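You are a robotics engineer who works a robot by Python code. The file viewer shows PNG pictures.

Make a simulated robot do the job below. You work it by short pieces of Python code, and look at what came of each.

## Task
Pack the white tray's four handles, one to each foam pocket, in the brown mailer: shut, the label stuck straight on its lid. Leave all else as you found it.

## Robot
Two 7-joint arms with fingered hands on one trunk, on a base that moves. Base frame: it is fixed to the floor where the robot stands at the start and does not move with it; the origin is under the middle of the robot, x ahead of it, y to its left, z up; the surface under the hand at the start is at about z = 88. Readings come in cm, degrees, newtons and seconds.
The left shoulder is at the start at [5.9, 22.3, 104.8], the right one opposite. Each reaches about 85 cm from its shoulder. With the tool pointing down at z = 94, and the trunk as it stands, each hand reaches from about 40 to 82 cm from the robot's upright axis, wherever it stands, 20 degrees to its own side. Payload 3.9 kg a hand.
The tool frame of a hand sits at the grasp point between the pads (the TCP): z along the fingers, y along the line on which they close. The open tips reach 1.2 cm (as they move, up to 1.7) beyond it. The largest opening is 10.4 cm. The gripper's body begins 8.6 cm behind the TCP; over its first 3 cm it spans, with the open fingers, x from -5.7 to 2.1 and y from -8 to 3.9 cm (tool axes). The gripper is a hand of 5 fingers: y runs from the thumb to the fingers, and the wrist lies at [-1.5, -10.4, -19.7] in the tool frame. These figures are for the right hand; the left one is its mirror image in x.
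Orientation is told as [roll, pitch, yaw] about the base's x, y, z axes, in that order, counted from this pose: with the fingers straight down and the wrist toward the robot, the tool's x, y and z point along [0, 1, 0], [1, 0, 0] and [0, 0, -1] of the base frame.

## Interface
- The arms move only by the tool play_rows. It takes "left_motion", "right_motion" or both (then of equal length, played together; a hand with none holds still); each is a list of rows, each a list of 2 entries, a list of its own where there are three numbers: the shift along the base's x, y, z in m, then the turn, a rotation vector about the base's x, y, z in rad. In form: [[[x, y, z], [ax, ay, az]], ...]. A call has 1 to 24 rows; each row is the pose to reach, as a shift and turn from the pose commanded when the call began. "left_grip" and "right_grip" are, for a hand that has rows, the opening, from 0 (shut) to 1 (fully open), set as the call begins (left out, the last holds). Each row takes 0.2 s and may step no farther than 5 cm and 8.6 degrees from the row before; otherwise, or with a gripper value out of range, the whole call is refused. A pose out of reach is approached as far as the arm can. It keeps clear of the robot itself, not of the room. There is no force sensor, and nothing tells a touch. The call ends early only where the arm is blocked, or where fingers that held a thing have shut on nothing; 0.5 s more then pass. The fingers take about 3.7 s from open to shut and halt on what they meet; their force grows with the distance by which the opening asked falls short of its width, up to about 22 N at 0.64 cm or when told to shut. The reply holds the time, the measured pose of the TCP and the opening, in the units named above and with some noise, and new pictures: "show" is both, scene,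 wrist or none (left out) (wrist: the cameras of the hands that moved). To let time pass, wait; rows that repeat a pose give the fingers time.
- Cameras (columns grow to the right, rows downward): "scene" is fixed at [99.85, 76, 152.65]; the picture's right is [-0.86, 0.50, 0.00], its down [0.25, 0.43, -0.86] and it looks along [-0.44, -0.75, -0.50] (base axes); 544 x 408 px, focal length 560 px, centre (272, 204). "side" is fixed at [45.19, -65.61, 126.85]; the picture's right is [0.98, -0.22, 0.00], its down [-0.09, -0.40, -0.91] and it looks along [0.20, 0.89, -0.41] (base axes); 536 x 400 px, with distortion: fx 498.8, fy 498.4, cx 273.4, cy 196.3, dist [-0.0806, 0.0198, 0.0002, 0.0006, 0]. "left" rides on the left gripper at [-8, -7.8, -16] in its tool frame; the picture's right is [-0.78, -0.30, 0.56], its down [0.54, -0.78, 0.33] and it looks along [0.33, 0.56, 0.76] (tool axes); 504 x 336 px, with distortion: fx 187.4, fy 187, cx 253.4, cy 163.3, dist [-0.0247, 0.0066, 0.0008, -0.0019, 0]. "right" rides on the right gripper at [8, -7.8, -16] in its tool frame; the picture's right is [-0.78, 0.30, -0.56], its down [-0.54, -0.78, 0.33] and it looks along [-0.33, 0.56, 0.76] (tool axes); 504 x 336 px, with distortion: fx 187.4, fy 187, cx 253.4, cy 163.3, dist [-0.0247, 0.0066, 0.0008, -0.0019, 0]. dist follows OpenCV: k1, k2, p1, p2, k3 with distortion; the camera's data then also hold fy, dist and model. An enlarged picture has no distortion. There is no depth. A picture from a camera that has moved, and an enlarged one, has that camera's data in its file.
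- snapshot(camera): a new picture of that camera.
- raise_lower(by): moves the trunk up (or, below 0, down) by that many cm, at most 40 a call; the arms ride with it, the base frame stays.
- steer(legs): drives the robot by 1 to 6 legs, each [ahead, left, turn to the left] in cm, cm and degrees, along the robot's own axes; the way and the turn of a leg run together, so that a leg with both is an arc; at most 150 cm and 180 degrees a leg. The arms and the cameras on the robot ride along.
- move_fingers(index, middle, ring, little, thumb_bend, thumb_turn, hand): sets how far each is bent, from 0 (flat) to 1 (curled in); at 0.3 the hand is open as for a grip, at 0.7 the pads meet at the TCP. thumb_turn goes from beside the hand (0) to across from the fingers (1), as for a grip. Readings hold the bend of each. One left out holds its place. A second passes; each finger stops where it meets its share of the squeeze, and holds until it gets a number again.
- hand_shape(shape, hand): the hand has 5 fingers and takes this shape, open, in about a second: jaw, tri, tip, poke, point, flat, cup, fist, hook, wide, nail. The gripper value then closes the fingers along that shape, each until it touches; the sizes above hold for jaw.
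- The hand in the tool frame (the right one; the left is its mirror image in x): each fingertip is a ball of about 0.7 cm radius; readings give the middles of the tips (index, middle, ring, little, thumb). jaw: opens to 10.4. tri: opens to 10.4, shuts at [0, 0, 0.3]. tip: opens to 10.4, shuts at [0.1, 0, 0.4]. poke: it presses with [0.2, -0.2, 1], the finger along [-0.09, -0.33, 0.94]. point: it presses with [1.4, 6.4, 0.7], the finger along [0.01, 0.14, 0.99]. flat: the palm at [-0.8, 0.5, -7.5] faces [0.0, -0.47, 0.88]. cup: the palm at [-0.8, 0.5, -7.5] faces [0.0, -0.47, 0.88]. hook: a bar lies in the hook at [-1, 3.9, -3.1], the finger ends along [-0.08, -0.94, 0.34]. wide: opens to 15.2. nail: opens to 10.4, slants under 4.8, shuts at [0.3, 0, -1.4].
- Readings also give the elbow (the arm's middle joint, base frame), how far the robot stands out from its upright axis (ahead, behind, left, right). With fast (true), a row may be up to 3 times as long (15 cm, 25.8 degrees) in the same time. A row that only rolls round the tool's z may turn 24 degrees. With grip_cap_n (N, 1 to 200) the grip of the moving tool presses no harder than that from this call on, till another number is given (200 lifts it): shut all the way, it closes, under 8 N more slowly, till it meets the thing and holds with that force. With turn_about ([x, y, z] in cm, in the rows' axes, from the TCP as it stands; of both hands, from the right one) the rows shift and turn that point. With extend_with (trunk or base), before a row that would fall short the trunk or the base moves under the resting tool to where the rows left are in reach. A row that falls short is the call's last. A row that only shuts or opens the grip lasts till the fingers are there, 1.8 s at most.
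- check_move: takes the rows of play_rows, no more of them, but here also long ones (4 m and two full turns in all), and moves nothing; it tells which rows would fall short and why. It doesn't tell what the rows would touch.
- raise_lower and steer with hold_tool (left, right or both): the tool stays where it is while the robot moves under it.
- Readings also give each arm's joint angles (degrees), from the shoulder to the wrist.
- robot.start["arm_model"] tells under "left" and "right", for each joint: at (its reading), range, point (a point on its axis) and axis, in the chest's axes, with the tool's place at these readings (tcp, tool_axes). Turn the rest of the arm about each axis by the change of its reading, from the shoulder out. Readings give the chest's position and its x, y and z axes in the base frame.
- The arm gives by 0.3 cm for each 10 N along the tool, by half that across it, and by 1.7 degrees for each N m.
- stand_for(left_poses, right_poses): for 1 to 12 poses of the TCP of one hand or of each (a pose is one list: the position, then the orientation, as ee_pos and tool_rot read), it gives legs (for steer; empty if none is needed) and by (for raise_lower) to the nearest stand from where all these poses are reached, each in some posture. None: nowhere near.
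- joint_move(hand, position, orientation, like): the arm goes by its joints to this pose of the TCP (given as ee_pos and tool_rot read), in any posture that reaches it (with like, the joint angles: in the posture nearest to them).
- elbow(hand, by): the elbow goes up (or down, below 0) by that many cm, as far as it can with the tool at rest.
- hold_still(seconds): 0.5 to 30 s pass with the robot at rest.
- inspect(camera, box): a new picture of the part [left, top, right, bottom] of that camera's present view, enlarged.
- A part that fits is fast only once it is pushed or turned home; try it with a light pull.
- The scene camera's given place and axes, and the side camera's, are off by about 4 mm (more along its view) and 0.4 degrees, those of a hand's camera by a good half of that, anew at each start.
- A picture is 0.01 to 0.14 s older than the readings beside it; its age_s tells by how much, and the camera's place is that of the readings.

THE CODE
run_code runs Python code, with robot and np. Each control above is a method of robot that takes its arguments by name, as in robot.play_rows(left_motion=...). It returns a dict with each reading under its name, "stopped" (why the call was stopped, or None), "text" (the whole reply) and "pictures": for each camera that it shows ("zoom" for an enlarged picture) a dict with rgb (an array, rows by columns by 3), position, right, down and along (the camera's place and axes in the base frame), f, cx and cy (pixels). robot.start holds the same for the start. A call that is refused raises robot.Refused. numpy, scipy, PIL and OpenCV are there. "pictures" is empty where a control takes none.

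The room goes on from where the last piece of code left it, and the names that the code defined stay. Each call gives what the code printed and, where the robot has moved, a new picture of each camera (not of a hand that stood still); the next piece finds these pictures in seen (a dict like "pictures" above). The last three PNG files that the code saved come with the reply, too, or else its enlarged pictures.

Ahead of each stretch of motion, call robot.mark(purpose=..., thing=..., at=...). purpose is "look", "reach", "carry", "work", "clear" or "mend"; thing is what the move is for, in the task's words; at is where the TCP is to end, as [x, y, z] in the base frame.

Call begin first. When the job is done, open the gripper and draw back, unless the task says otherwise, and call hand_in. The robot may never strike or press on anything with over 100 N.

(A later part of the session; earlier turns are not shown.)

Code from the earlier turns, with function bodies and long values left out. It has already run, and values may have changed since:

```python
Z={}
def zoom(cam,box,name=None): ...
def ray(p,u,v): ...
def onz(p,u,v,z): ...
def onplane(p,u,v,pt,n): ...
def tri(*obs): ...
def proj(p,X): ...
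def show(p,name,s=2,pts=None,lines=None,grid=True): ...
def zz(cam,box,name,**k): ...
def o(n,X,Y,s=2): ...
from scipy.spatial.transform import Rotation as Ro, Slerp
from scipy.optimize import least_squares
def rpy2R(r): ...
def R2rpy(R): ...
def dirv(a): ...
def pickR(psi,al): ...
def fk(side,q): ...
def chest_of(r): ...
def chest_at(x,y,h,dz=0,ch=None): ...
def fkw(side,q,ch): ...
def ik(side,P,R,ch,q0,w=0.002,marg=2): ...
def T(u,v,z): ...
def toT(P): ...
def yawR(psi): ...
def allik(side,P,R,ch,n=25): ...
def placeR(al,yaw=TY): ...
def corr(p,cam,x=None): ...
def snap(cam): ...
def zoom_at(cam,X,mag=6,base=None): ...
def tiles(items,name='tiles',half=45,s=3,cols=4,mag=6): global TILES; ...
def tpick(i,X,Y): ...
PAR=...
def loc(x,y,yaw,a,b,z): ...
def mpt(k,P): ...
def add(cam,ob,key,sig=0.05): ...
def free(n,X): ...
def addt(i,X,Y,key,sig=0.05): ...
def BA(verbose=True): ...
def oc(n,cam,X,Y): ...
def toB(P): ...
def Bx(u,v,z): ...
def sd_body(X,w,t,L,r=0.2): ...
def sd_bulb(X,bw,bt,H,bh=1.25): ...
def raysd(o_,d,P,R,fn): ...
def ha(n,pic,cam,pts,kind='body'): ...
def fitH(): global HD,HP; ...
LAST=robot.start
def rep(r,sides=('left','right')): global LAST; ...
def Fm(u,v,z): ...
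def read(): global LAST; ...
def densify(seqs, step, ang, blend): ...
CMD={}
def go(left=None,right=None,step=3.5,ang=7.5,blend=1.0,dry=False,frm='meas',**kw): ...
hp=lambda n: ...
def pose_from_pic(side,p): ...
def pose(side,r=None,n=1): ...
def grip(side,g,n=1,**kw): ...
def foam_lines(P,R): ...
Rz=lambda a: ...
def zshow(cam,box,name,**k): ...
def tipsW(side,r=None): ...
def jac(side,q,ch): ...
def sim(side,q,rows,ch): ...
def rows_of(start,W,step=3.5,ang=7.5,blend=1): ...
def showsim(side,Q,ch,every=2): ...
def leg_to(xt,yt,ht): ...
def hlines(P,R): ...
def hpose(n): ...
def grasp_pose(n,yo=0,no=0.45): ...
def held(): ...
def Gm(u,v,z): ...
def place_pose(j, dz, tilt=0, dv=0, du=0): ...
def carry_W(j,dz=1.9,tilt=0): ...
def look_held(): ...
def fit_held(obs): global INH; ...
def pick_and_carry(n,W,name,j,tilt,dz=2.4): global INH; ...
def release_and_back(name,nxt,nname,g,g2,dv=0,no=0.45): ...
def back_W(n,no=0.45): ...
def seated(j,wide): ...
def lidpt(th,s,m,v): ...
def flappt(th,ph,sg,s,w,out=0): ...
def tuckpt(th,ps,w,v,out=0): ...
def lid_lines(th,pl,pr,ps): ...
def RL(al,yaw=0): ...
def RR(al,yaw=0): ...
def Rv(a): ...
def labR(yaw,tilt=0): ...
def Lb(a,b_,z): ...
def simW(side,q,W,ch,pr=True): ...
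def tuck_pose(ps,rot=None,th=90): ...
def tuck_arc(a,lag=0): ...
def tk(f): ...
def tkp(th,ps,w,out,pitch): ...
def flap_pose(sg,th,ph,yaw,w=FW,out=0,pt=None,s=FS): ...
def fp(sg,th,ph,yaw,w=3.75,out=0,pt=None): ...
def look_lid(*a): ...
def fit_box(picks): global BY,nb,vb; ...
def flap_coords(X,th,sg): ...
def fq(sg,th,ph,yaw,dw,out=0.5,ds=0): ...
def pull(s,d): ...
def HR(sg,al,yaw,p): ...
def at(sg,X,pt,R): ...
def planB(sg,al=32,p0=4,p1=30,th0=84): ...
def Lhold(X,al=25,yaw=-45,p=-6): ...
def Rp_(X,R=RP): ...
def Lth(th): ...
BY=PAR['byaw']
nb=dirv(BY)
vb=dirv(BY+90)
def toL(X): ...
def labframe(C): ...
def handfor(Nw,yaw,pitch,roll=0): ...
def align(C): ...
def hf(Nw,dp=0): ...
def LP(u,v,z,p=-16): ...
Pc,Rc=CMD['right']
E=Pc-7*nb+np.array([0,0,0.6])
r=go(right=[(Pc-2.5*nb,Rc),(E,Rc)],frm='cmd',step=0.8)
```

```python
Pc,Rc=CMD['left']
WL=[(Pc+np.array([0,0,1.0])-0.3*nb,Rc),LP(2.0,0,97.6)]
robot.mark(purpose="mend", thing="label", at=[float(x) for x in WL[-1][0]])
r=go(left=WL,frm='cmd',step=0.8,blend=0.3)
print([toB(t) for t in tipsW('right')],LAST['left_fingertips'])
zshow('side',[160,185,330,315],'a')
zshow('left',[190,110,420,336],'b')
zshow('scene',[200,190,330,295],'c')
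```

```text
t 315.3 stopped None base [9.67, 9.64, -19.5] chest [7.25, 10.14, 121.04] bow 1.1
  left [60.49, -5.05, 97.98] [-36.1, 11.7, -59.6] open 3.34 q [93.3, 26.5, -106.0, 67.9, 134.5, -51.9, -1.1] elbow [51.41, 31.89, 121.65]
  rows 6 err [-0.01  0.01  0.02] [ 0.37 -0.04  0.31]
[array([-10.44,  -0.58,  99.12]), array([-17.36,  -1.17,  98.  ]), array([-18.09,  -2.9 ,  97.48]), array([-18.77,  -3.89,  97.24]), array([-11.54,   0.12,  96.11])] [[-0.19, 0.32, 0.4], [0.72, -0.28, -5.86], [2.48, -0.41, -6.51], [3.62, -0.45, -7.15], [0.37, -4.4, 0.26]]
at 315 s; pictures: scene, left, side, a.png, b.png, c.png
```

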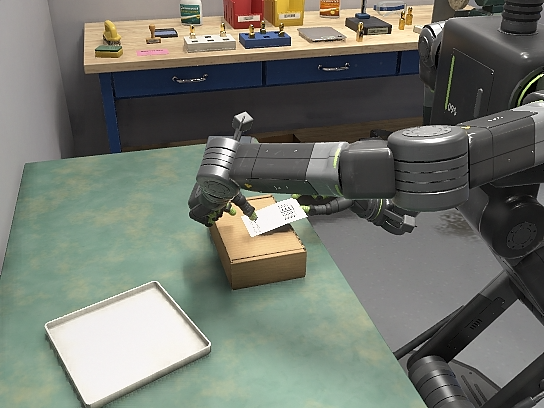

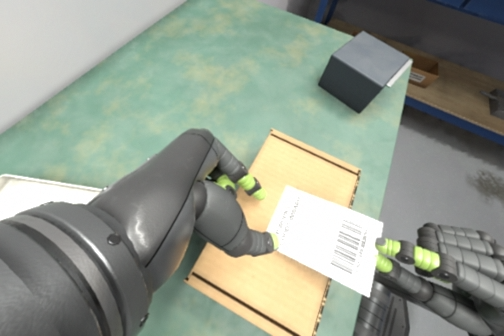

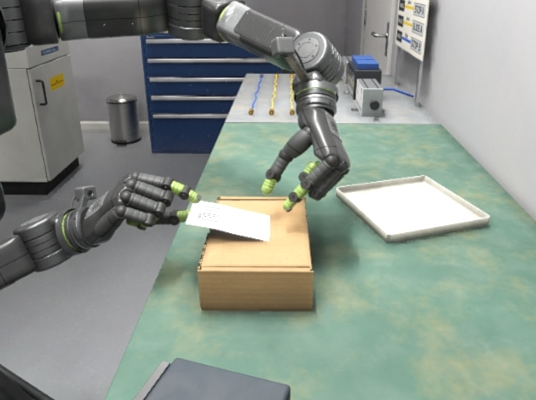

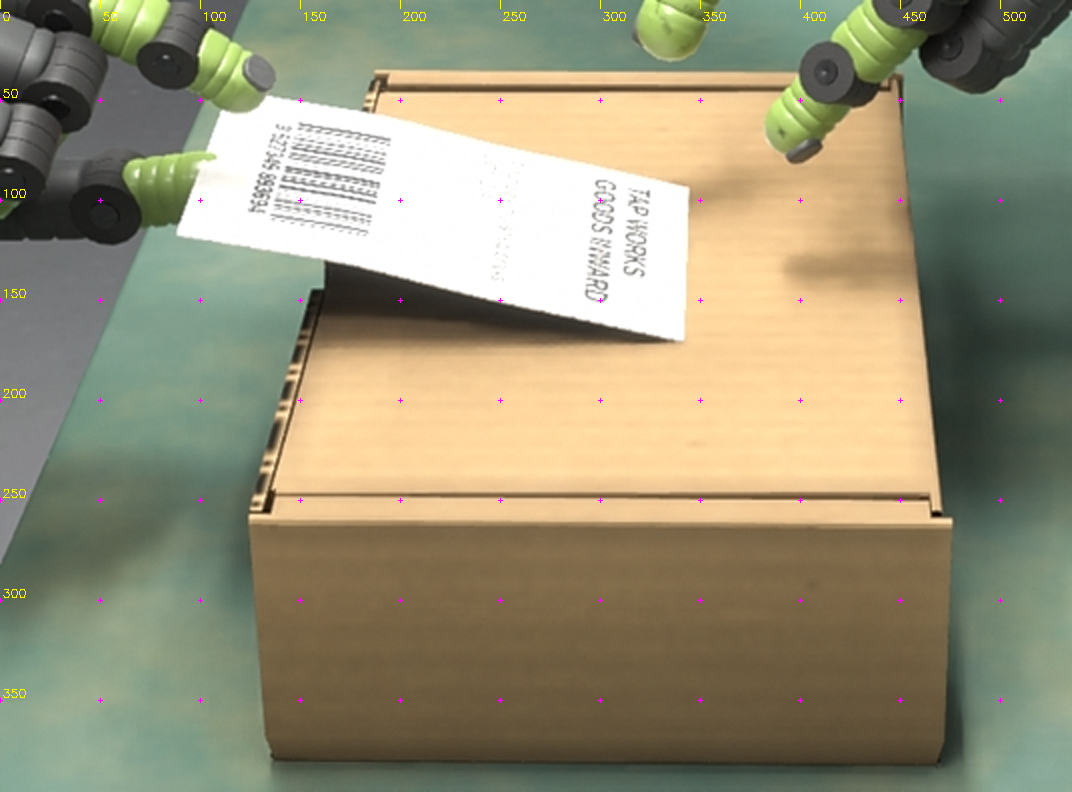

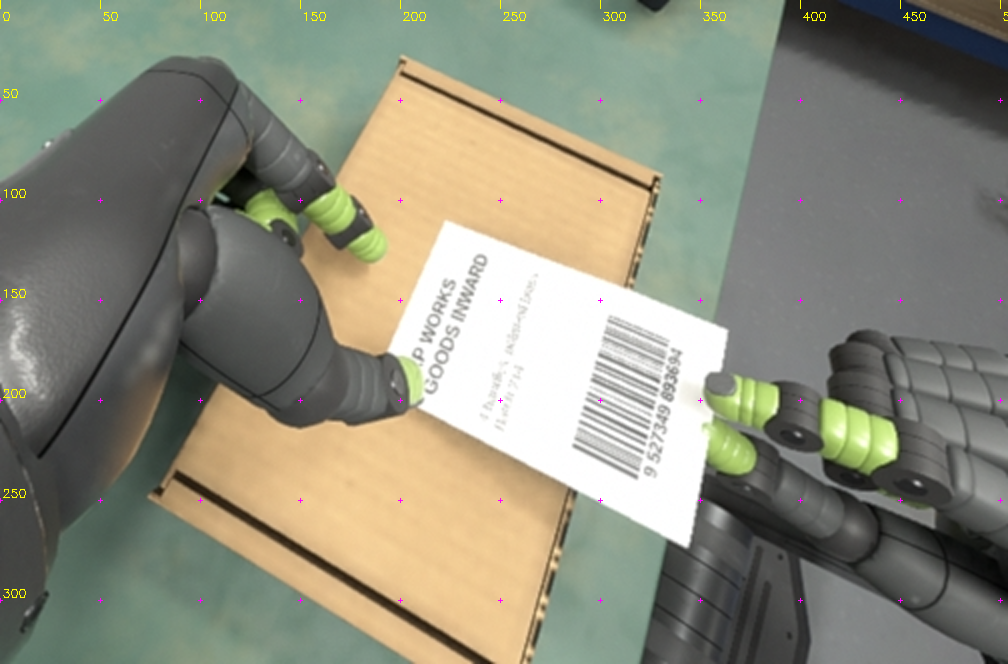

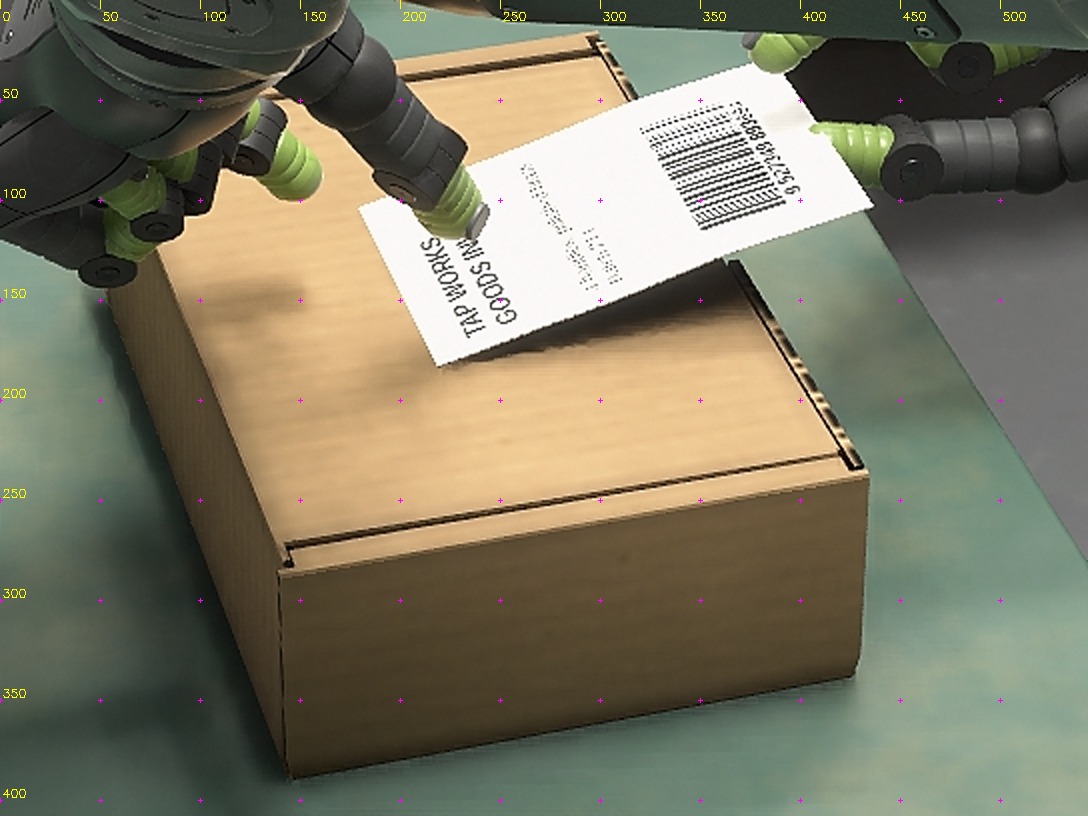

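```python
def refit(picks):
    global nb,vb,BY
    ob=[(ray(*oc(n,cam,X,Y)),('box',k,w)) for n,cam,k,w,X,Y in picks]
    def f(x):
        P=dict(PAR,bx=x[0],by=x[1],byaw=x[2]); return np.concatenate([np.cross(d,mpt(k,P)-o_) for (o_,d),k in ob])
    s=least_squares(f,[PAR['bx'],PAR['by'],PAR['byaw']]); print('shift',toB([s.x[0],s.x[1],0]),s.x[2]-BY)
    PAR.update(bx=s.x[0],by=s.x[1],byaw=s.x[2]); BY=s.x[2]; nb=dirv(BY); vb=dirv(BY+90)
    print('box',s.x,np.linalg.norm(s.fun.reshape(-1,3),axis=1))
refit([('a','side','RF','o',249,514),('a','side','RB','o',952,519),('a','side','LF','o',374,71),('a','side','LB','o',903,73),('a','side','RF','b',272,757),('a','side','RB','b',938,765),
('c','scene','LB','o',278,570),('c','scene','LF','o',869,469),('c','scene','RF','o',598,30),('c','scene','LB','b',290,779),('c','scene','LF','b',856,675)])
C=dict(FL=tri(oc('a','side',689,187),oc('c','scene',438,366)),FR=tri(oc('a','side',683,341),oc('c','scene',359,208),oc('b','left',445,221)),
NL=tri(oc('b','left',689,547),oc('c','scene',874,206)),NR=tri(oc('a','side',176,235),oc('b','left',728,329)))
for k in C: print(k,toB(C[k][0]),C[k][1])
N,F=labframe(C); print(Ro.from_matrix(F).as_euler('ZYX',degrees=True)-[BY,0,0])
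print([toB(t) for t in tipsW('right')], toT(Bx(-7,0,88)))
```

```text
shift [-2.04  0.11  0.  ] 0.40004592323103516
box [ 56.46  -4.56 -13.25] [0.11 0.1  0.05 0.04 0.06 0.04 0.09 0.1  0.11 0.06 0.04]
FL [ 1.49  3.91 94.05] [0.01, 0.01]
FR [ 1.53 -3.73 94.04] [0.01, 0.01, 0.02]
NL [-9.68  3.83 96.68] [0.06, 0.06]
NR [-9.58 -3.85 96.74] [0.06, 0.06]
len 11.453273549514131 7.652847509260849 ang 89.96890083292566
[ 0.5  13.46 -0.19]
[array([-8.4 , -0.63, 99.12]), array([-15.33,  -1.17,  98.  ]), array([-16.07,  -2.89,  97.48]), array([-16.75,  -3.88,  97.24]), array([-9.49,  0.08, 96.11])] [48.84  9.4  88.  ]
at 315 s; pictures: none, as the robot has not moved
```

```python
Pc,Rc=CMD['right']
robot.mark(purpose="mend", thing="label", at=[float(x) for x in Pc+4.2*nb])
r=go(right=[(Pc+1.6*nb+0.08*vb,Rc)],frm='cmd',step=0.4)
print([toB(t) for t in tipsW('right')])
zshow('side',[170,175,310,280],'a')
zshow('left',[240,160,420,310],'b')
zshow('scene',[220,185,320,260],'c')
```

```text
t 317.3 stopped None base [9.67, 9.64, -19.5] chest [7.39, 10.21, 120.98] bow 1.1
  right [48.59, -2.86, 96.83] [45.4, -69.4, -58.3] open 1.63 q [-6.1, 3.4, -47.9, 107.6, 67.1, 48.1, -68.8] elbow [0.9, -11.66, 88.44]
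  rows 6 err [-0.07 -0.2  -0.08] [-0.13  0.04  0.04]
[array([-6.95, -0.47, 99.01]), array([-13.88,  -1.01,  97.91]), array([-14.62,  -2.74,  97.39]), array([-15.31,  -3.72,  97.15]), array([-8.05,  0.24, 96.  ])]
at 317 s; pictures: scene, right, side, a.png, b.png, c.png
```

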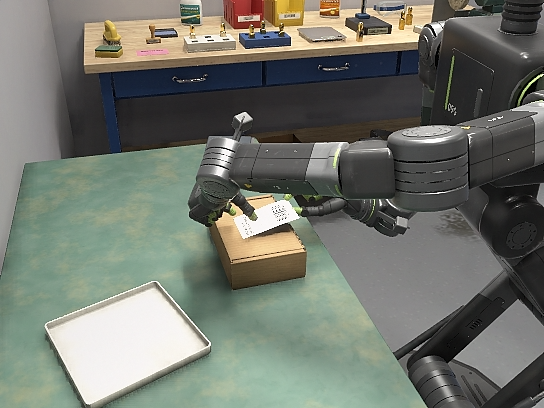

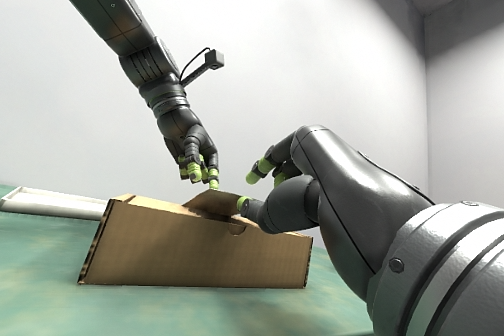

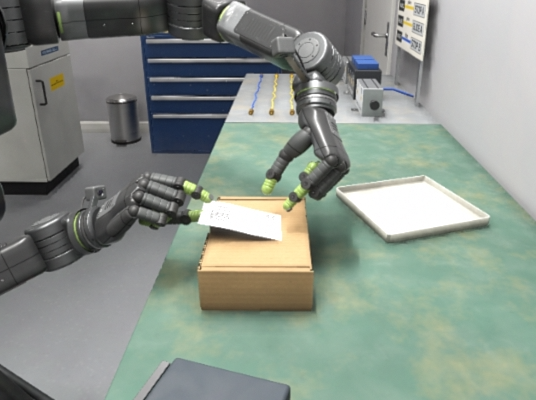

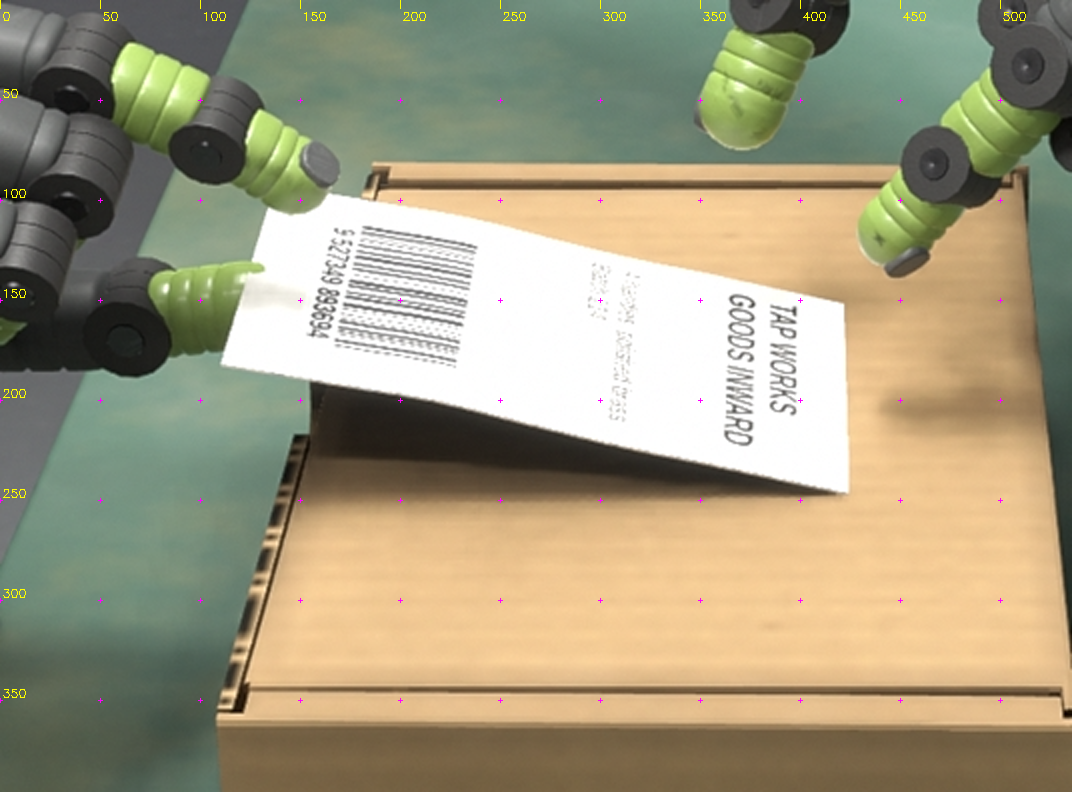

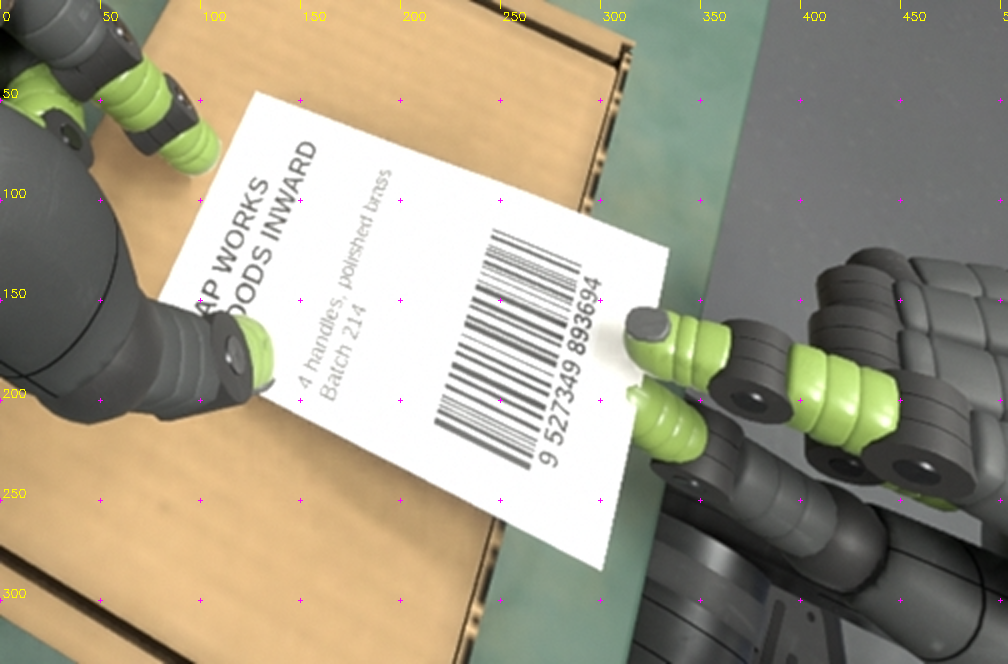

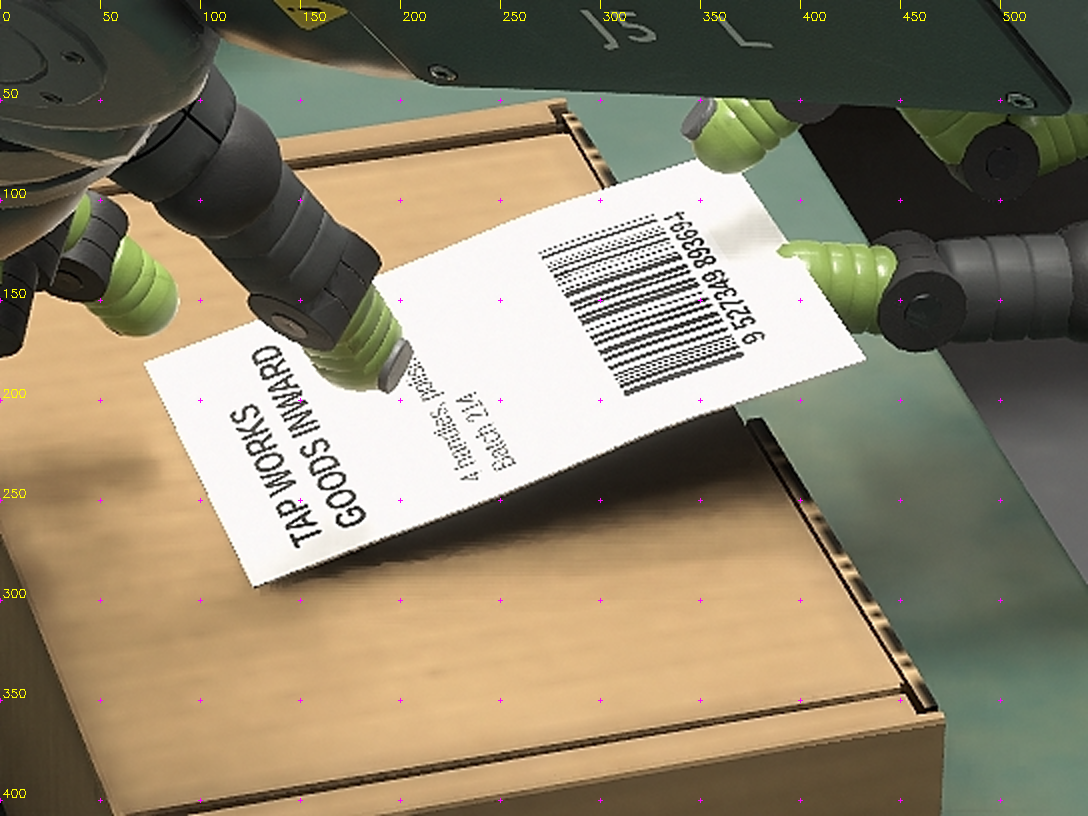

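```python
C=dict(FL=tri(oc('a','side',844,304),oc('c','scene',254,586)),FR=tri(oc('a','side',849,493),oc('c','scene',144,364),oc('b','left',256,91)),
NL=tri(oc('b','left',601,571),oc('c','scene',866,358)),NR=tri(oc('a','side',220,364),oc('b','left',669,248)))
for k in C: print(k,toB(C[k][0]),C[k][1])
N,F=labframe(C); print(Ro.from_matrix(F).as_euler('ZYX',degrees=True)-[BY,0,0])
Fm=toB((C['FL'][0]+C['FR'][0])/2); Nm=toB(N)
du=5.75-Fm[0]-0.08; dv=float(np.clip(Fm[1]-Nm[1],-0.3,0.3)); print(du,dv)
Pc,Rc=CMD['right']; E=Pc+du*nb+dv*vb-np.array([0,0,0.4])
robot.mark(purpose="mend", thing="label", at=[float(x) for x in E])
r=go(right=[(E,Rc)],frm='cmd',step=0.4)
print([toB(t) for t in tipsW('right')])
zshow('side',[185,175,325,280],'a')
zshow('left',[220,150,400,300],'b')
zshow('scene',[210,185,310,260],'c')
```

```text
FL [ 3.08  4.07 94.05] [0.02, 0.02]
FR [ 3.21 -3.54 94.05] [0.02, 0.02, 0.04]
NL [-7.98  4.06 96.78] [0.02, 0.02]
NR [-7.94 -3.68 96.7 ] [0.04, 0.04]
len 11.424431058043982 7.67511074838663 ang 90.31105364535301
[ 0.56 13.62  0.27]
2.525646873680105 0.07734112943944227
t 319.4 stopped None base [9.67, 9.64, -19.5] chest [7.4, 10.21, 120.98] bow 1.1
  right [50.95, -3.46, 96.42] [45.4, -69.4, -58.3] open 1.63 q [-2.9, 1.8, -46.3, 103.8, 68.0, 47.0, -67.6] elbow [2.88, -11.35, 88.07]
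  rows 8 err [ 0.01 -0.15  0.01] [-0.05 -0.06 -0.01]
[array([-4.37, -0.33, 98.69]), array([-11.3 ,  -0.87,  97.58]), array([-12.04,  -2.59,  97.06]), array([-12.73,  -3.58,  96.82]), array([-5.47,  0.39, 95.69])]
at 319 s; pictures: scene, right, side, a.png, b.png, c.png
```

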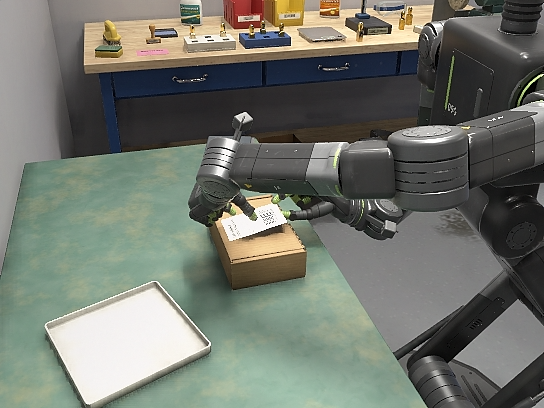

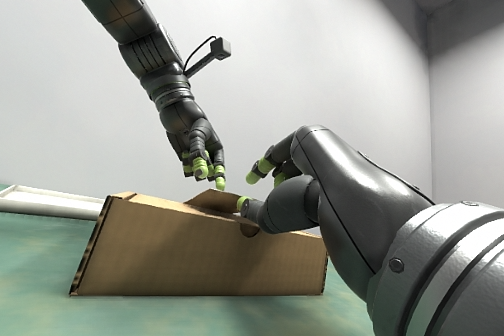

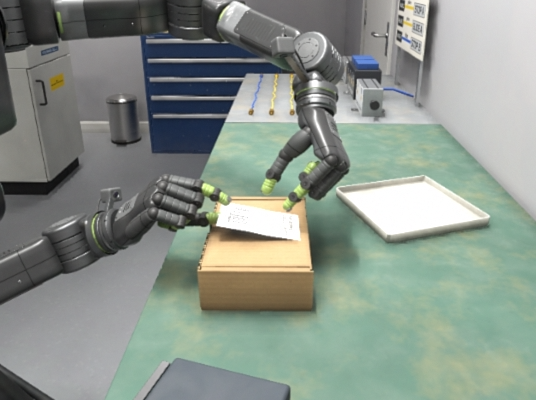

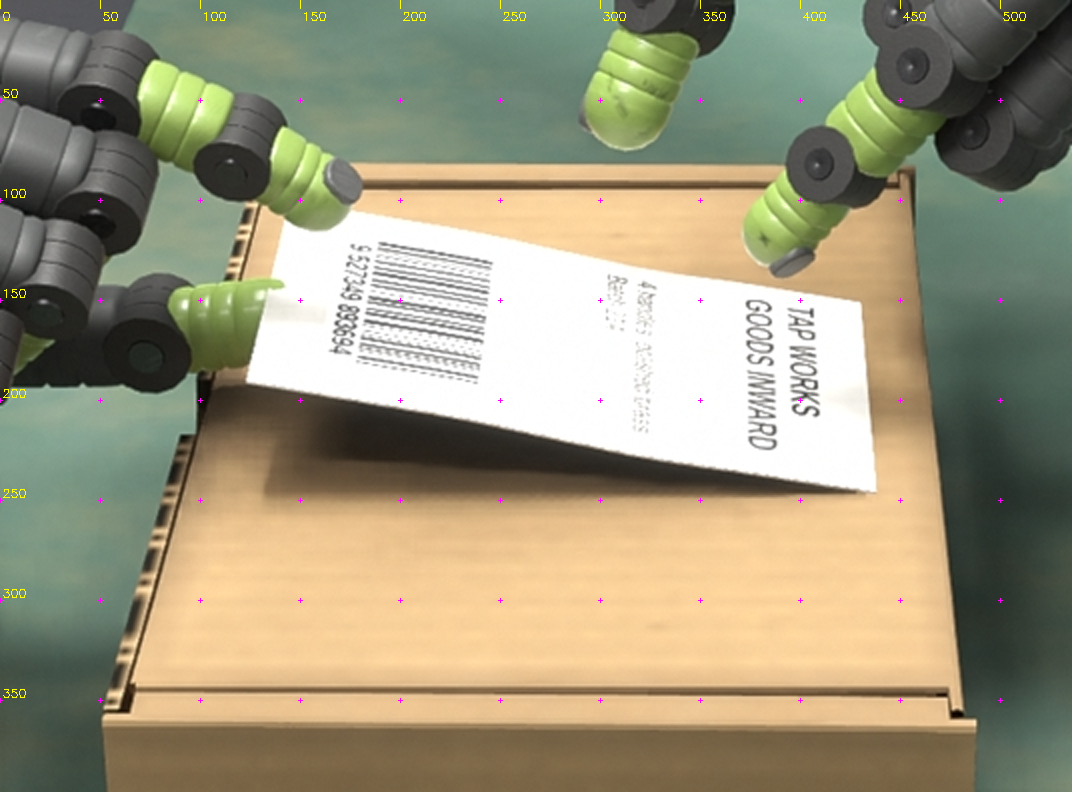

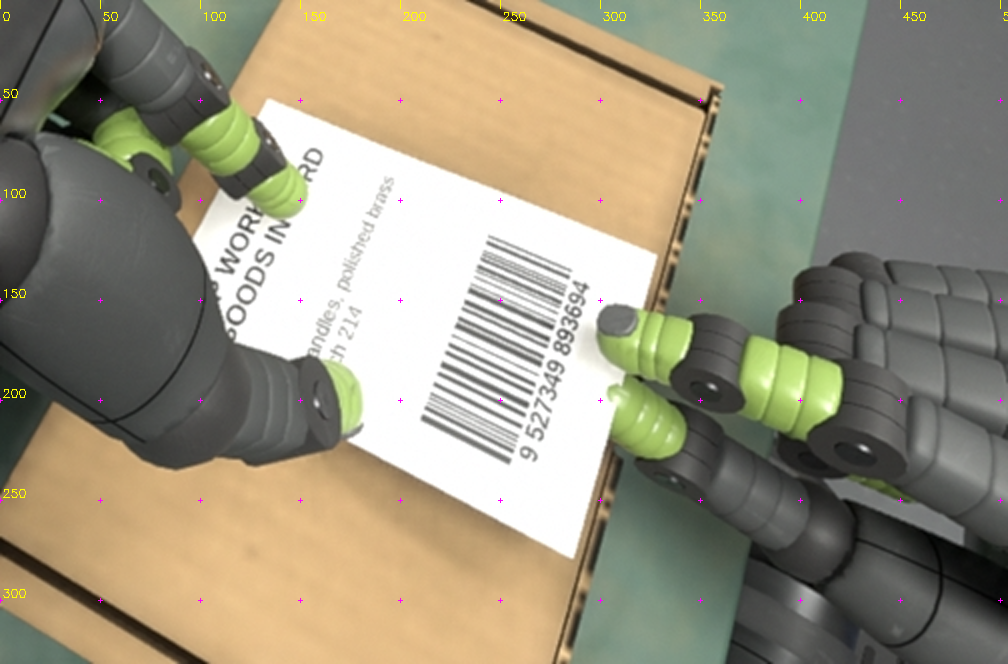

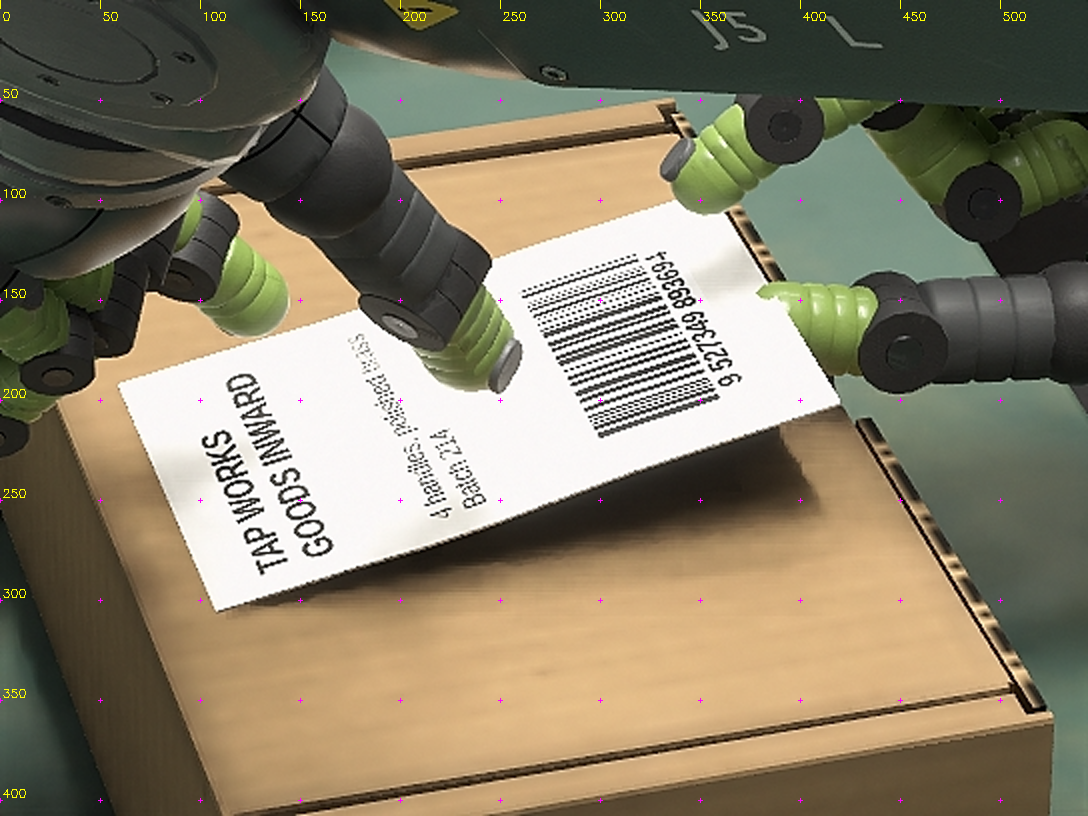

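```python
C=dict(FL=tri(oc('a','side',861,302),oc('c','scene',217,611)),FR=tri(oc('a','side',876,491),oc('c','scene',118,384),oc('b','left',266,98)),
NL=tri(oc('b','left',573,558),oc('c','scene',839,403)),NR=tri(oc('a','side',246,382),oc('b','left',657,256)))
for k in C: print(k,toB(C[k][0]),C[k][1])
N,F=labframe(C); e=Ro.from_matrix(F).as_euler('ZYX',degrees=True)-[BY,0,0]; print(e)
assert abs(e[0])<1.2
WL=[LP(3.9,0.2,96.0),LP(4.0,0.2,94.62)]
robot.mark(purpose="work", thing="label", at=[float(x) for x in WL[-1][0]])
r=go(left=WL,frm='cmd',step=0.5,blend=0.5)
print([toB(t) for t in tipsW('left')][0],LAST['left_fingertips'][0])
zshow('side',[185,175,325,280],'a')
Pc,Rc=CMD['right']; E=Pc-0.7*nb
robot.mark(purpose="clear", thing="label", at=[float(x) for x in Pc-6*nb])
r=go(right=[(E,Rc)],frm='cmd',step=0.2)
print([toB(t) for t in tipsW('right')][4])
zshow('side',[185,175,325,280],'b')
zshow('scene',[210,185,310,260],'c')
```

```text
FL [ 5.65  4.14 94.07] [0.01, 0.01]
FR [ 5.76 -3.45 94.09] [0.05, 0.05, 0.1]
NL [-5.5   4.16 96.35] [0.04, 0.04]
NR [-5.51 -3.51 96.27] [0.04, 0.04]
len 11.428588058023617 7.632923751748081 ang 90.28165727607674
[ 0.25 11.25  0.2 ]
t 321.2 stopped None base [9.67, 9.64, -19.5] chest [7.37, 10.22, 121.0] bow 1.1
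  left [60.61, -4.71, 95.36] [-36.3, 11.4, -59.0] open 3.23 q [90.7, 26.5, -106.9, 67.1, 134.9, -49.5, -3.3] elbow [50.93, 31.75, 120.22]
  rows 8 err [ 0.14 -0.15  0.18] [ 0.15 -0.01  0.35]
[ 3.97  0.13 94.98] [-0.29, 0.31, 0.43]
t 322.6 stopped None base [9.67, 9.64, -19.5] chest [7.39, 10.2, 120.99] bow 1.1
  right [50.33, -3.19, 96.23] [45.3, -69.4, -58.3] open 1.76 q [-3.8, 2.2, -46.7, 104.5, 67.5, 47.4, -67.5] elbow [2.41, -11.4, 88.17]
  rows 5 err [ 0.05 -0.17 -0.07] [-0.08 -0.03 -0.05]
[-6.1   0.38 95.59]
at 323 s; pictures: scene, right, left, side, a.png, b.png, c.png
```

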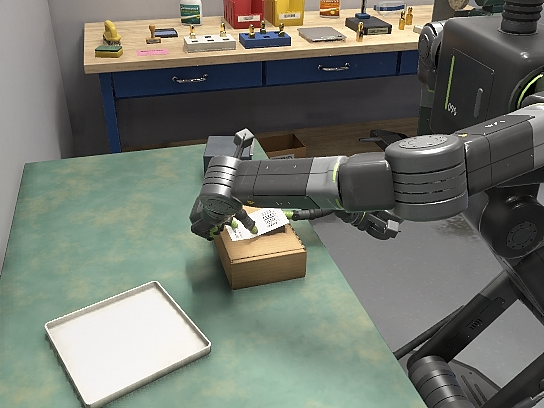

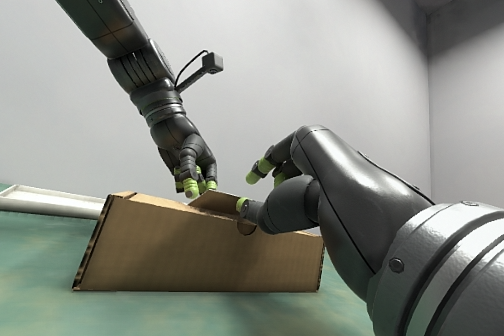

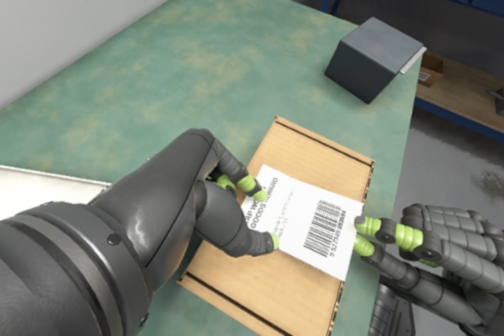

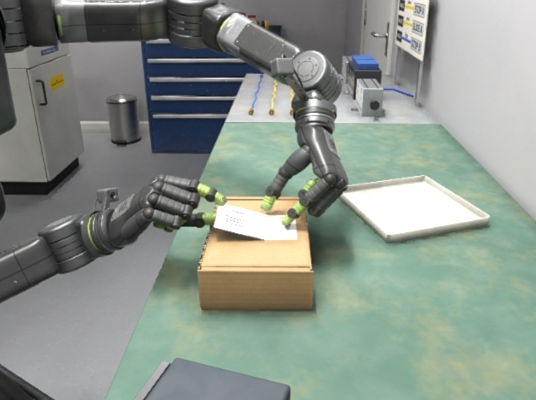

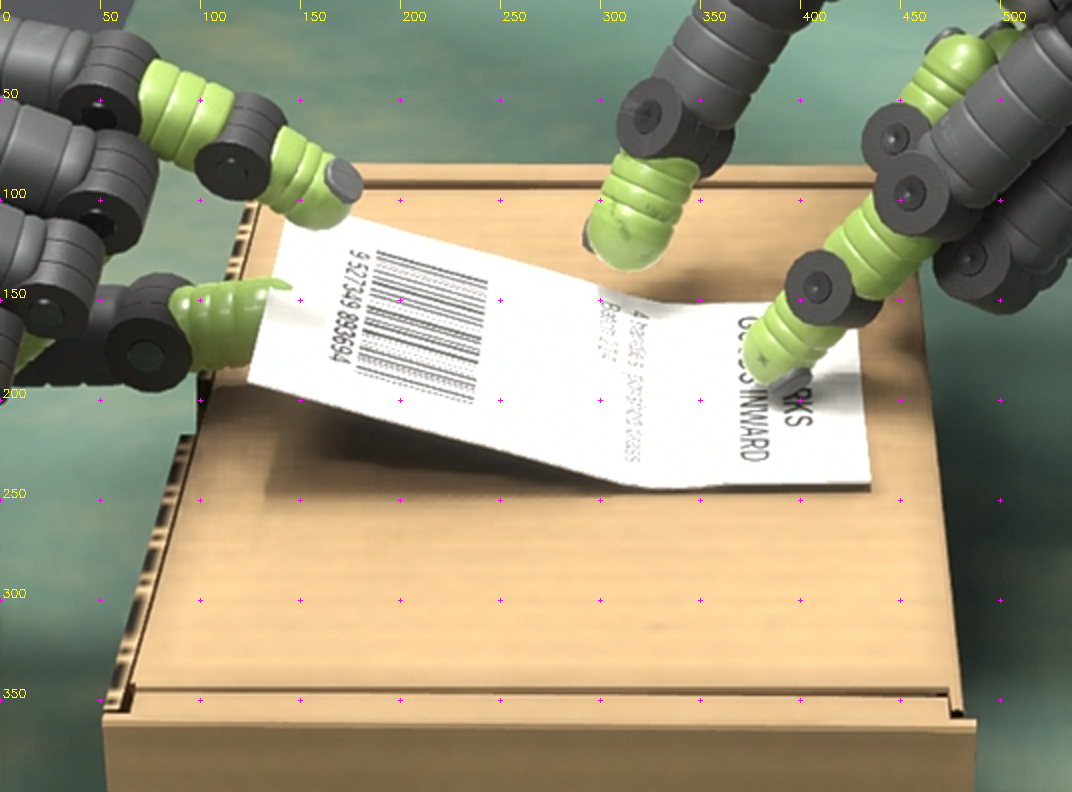

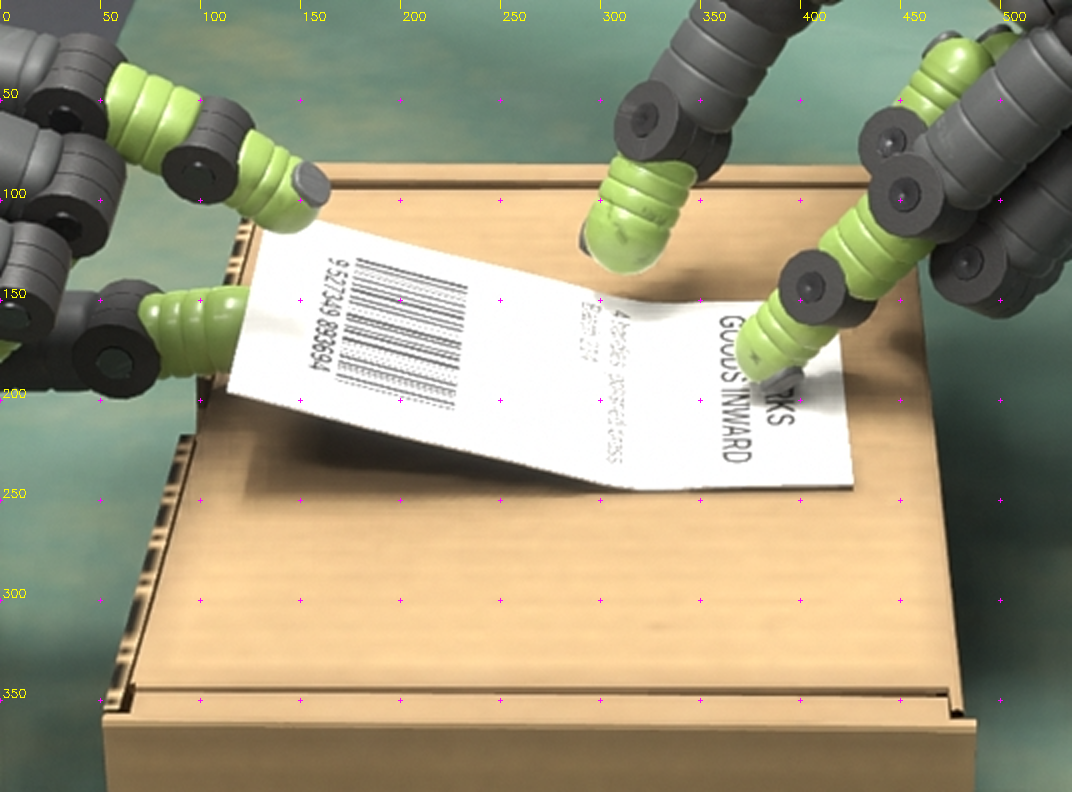

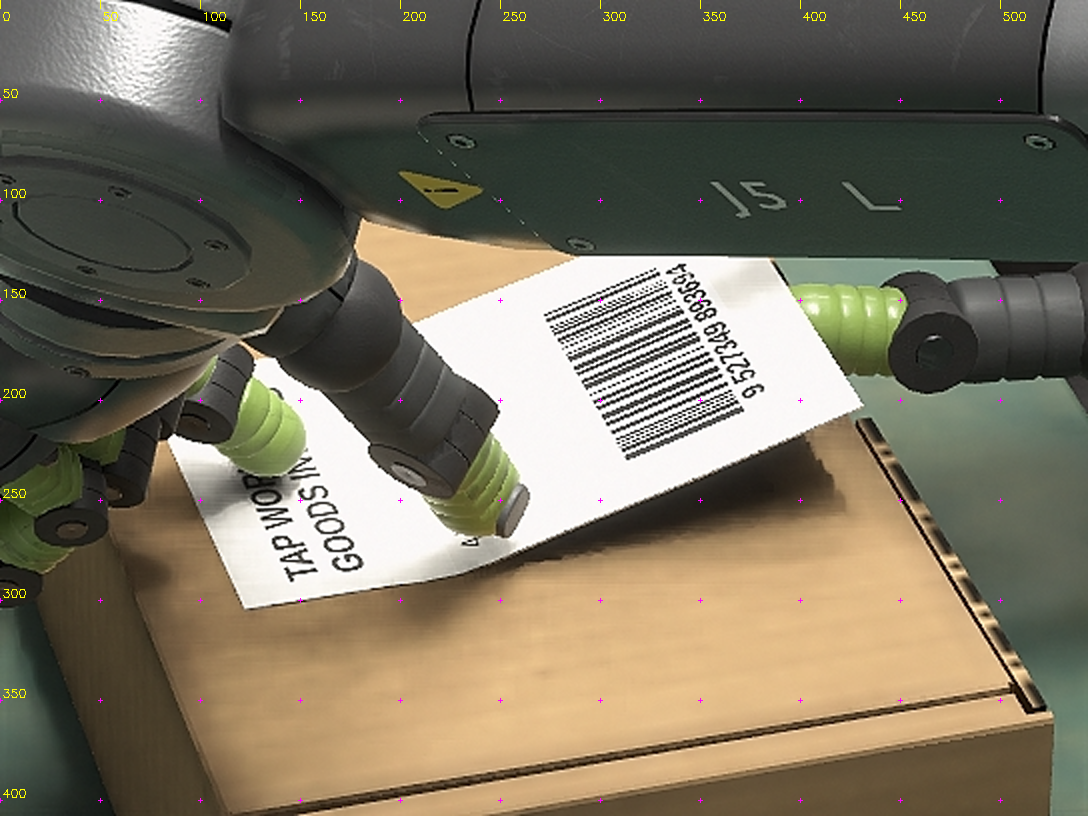

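```python
print([toB(t) for t in tipsW('right')][4],LAST['right_fingertips'],LAST['right_bend'],LAST['left_fingertips'][0])
X=tipsW('right')[4]+np.array([0,0,0.4])
for cam,n in (('side','a'),('left','b'),('right','c')):
    p=snap(cam); u,v=proj(corr(p,cam),X)[0]; w=30 if cam=='side' else 26
    zshow(cam,[int(u-w),int(v-w*.7),int(u+w),int(v+w*.7)],n)
    print(cam,2*proj(corr(Z[n],cam),tipsW('right')[4]))
print([k for k in robot.start.keys()])
print(robot.start['text'][:3000])
```

```text
[-6.1   0.38 95.59] [[0.19, 2.39, 0.6], [-0.8, -0.22, -5.86], [-2.62, -0.46, -6.51], [-3.65, -0.61, -7.15], [0.1, -0.88, 0.33]] [0.55, 1.0, 1.0, 1.0, 0.69, 1.0] [-0.23, 0.23, 0.27]
side [[545.01 449.4 ]]
left [[462.32 344.34]]
right [[491.49 419.28]]
['stopped', 'text', 'time_s', 'left_ee_pos', 'left_tool_rot', 'left_opening', 'left_shape', 'left_bend', 'left_fingertips', 'left_joint angles', 'left_elbow', 'right_ee_pos', 'right_tool_rot', 'right_opening', 'right_shape', 'right_bend', 'right_fingertips', 'right_joint angles', 'right_elbow', 'trunk travel left (down, up)', 'robot x, y, heading', 'stands out', 'chest position', 'chest axes', 'pictures', 'arm_model']
time_s: 0.0
left_ee_pos: [52.17, 20.51, 101.4]
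left_tool_rot: [-0.1, 0.1, 0.1]
left_opening: 10.39
left_shape: jaw
left_bend: [0.3, 0.3, 0.3, 0.3, 0.3, 0.97]
left_fingertips: [[-0.59, 5.86, 0.33], [1.03, 5.89, 0.42], [2.79, 6.01, 0.03], [4.31, 5.69, -1.87], [0.01, -5.95, 0.24]]
left_joint angles: [87.1, 38.6, -39.2, 110.4, 57.8, -113.3, 47.9]
left_elbow: [31.95, 41.52, 100.25]
right_ee_pos: [57.1, -24.3, 105.77]
right_tool_rot: [0.0, 0.1, -0.1]
right_opening: 10.37
right_shape: jaw
right_bend: [0.3, 0.3, 0.3, 0.3, 0.3, 0.97]
right_fingertips: [[0.67, 5.84, 0.37], [-1.11, 5.9, 0.4], [-2.81, 5.88, 0.05], [-4.32, 5.71, -1.89], [0.04, -5.84, 0.2]]
right_joint angles: [102.5, 43.6, -53.7, 94.5, -113.7, 101.8, -139.5]
right_elbow: [30.77, -43.41, 107.19]
trunk travel left (down, up): [-17.2, 21.9]
robot x, y, heading: [0.0, -0.15, -0.1]
stands out: [64.7, 42.4, 49.6, 51.8]
chest position: [2.21, -0.04, 105.45]
chest axes: [[0.9849, 0.0, -0.173], [0.0, 1.0, 0.0002], [0.173, -0.0002, 0.9849]]
at 323 s; pictures: a.png, b.png, c.png
```

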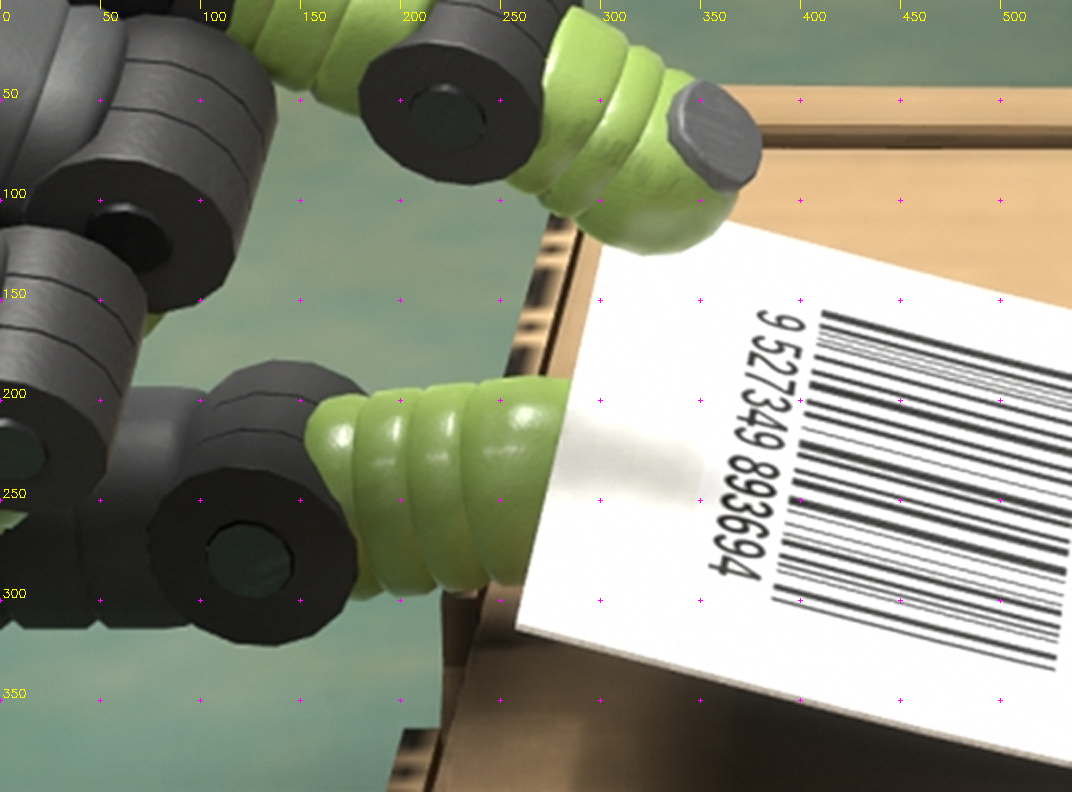

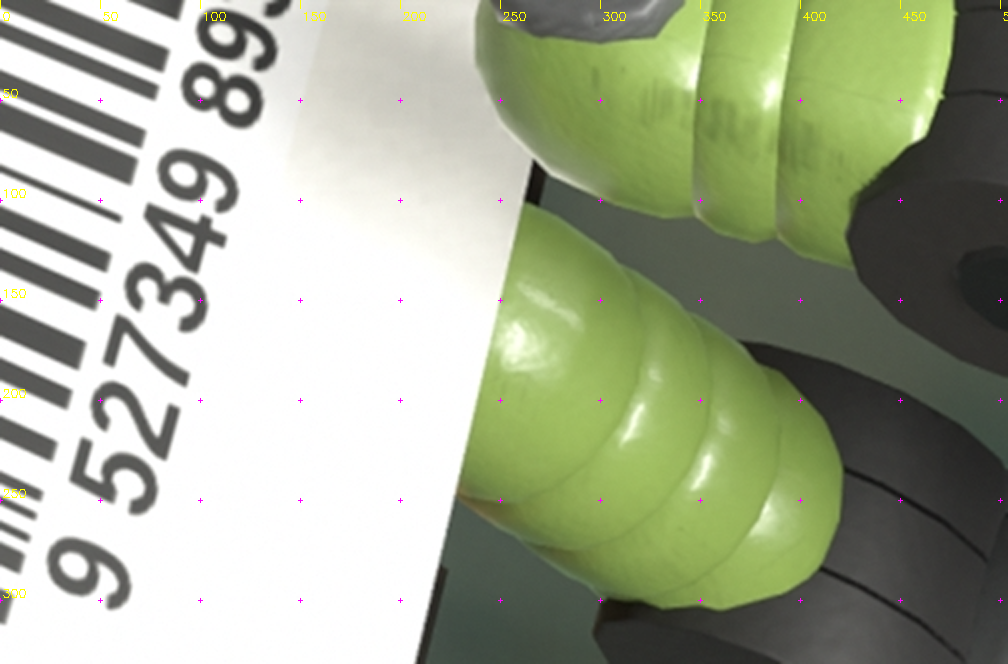

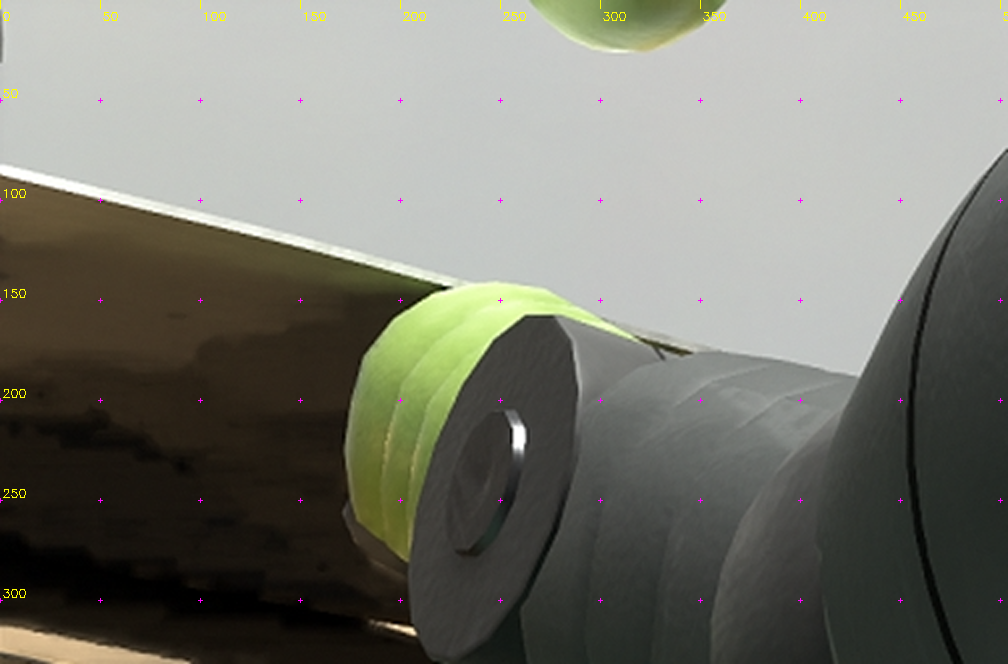

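```python
zshow('side',[185,175,325,280],'a')
r=robot.hold_still(seconds=4); rep(r,['left','right'])
print([toB(t) for t in tipsW('right')][4],LAST['right_fingertips'][4],LAST['left_fingertips'][0])
zshow('side',[185,175,325,280],'b')
```

```text
t 326.6 stopped None base [9.67, 9.64, -19.5] chest [7.34, 10.22, 120.99] bow 1.0
  left [60.47, -4.77, 95.14] [-36.3, 11.6, -59.1] open 3.12 q [90.6, 26.4, -106.9, 67.1, 134.9, -49.6, -3.3] elbow [51.1, 31.8, 120.2]
  right [50.34, -3.19, 96.49] [45.4, -69.5, -58.5] open 2.43 q [-3.9, 2.2, -46.7, 104.7, 67.5, 47.4, -67.6] elbow [2.41, -11.4, 88.17]
[-6.2   0.34 95.9 ] [0.08, -0.74, 0.35] [-0.21, 0.21, 0.38]
at 327 s; pictures: scene, right, side, a.png, b.png
```

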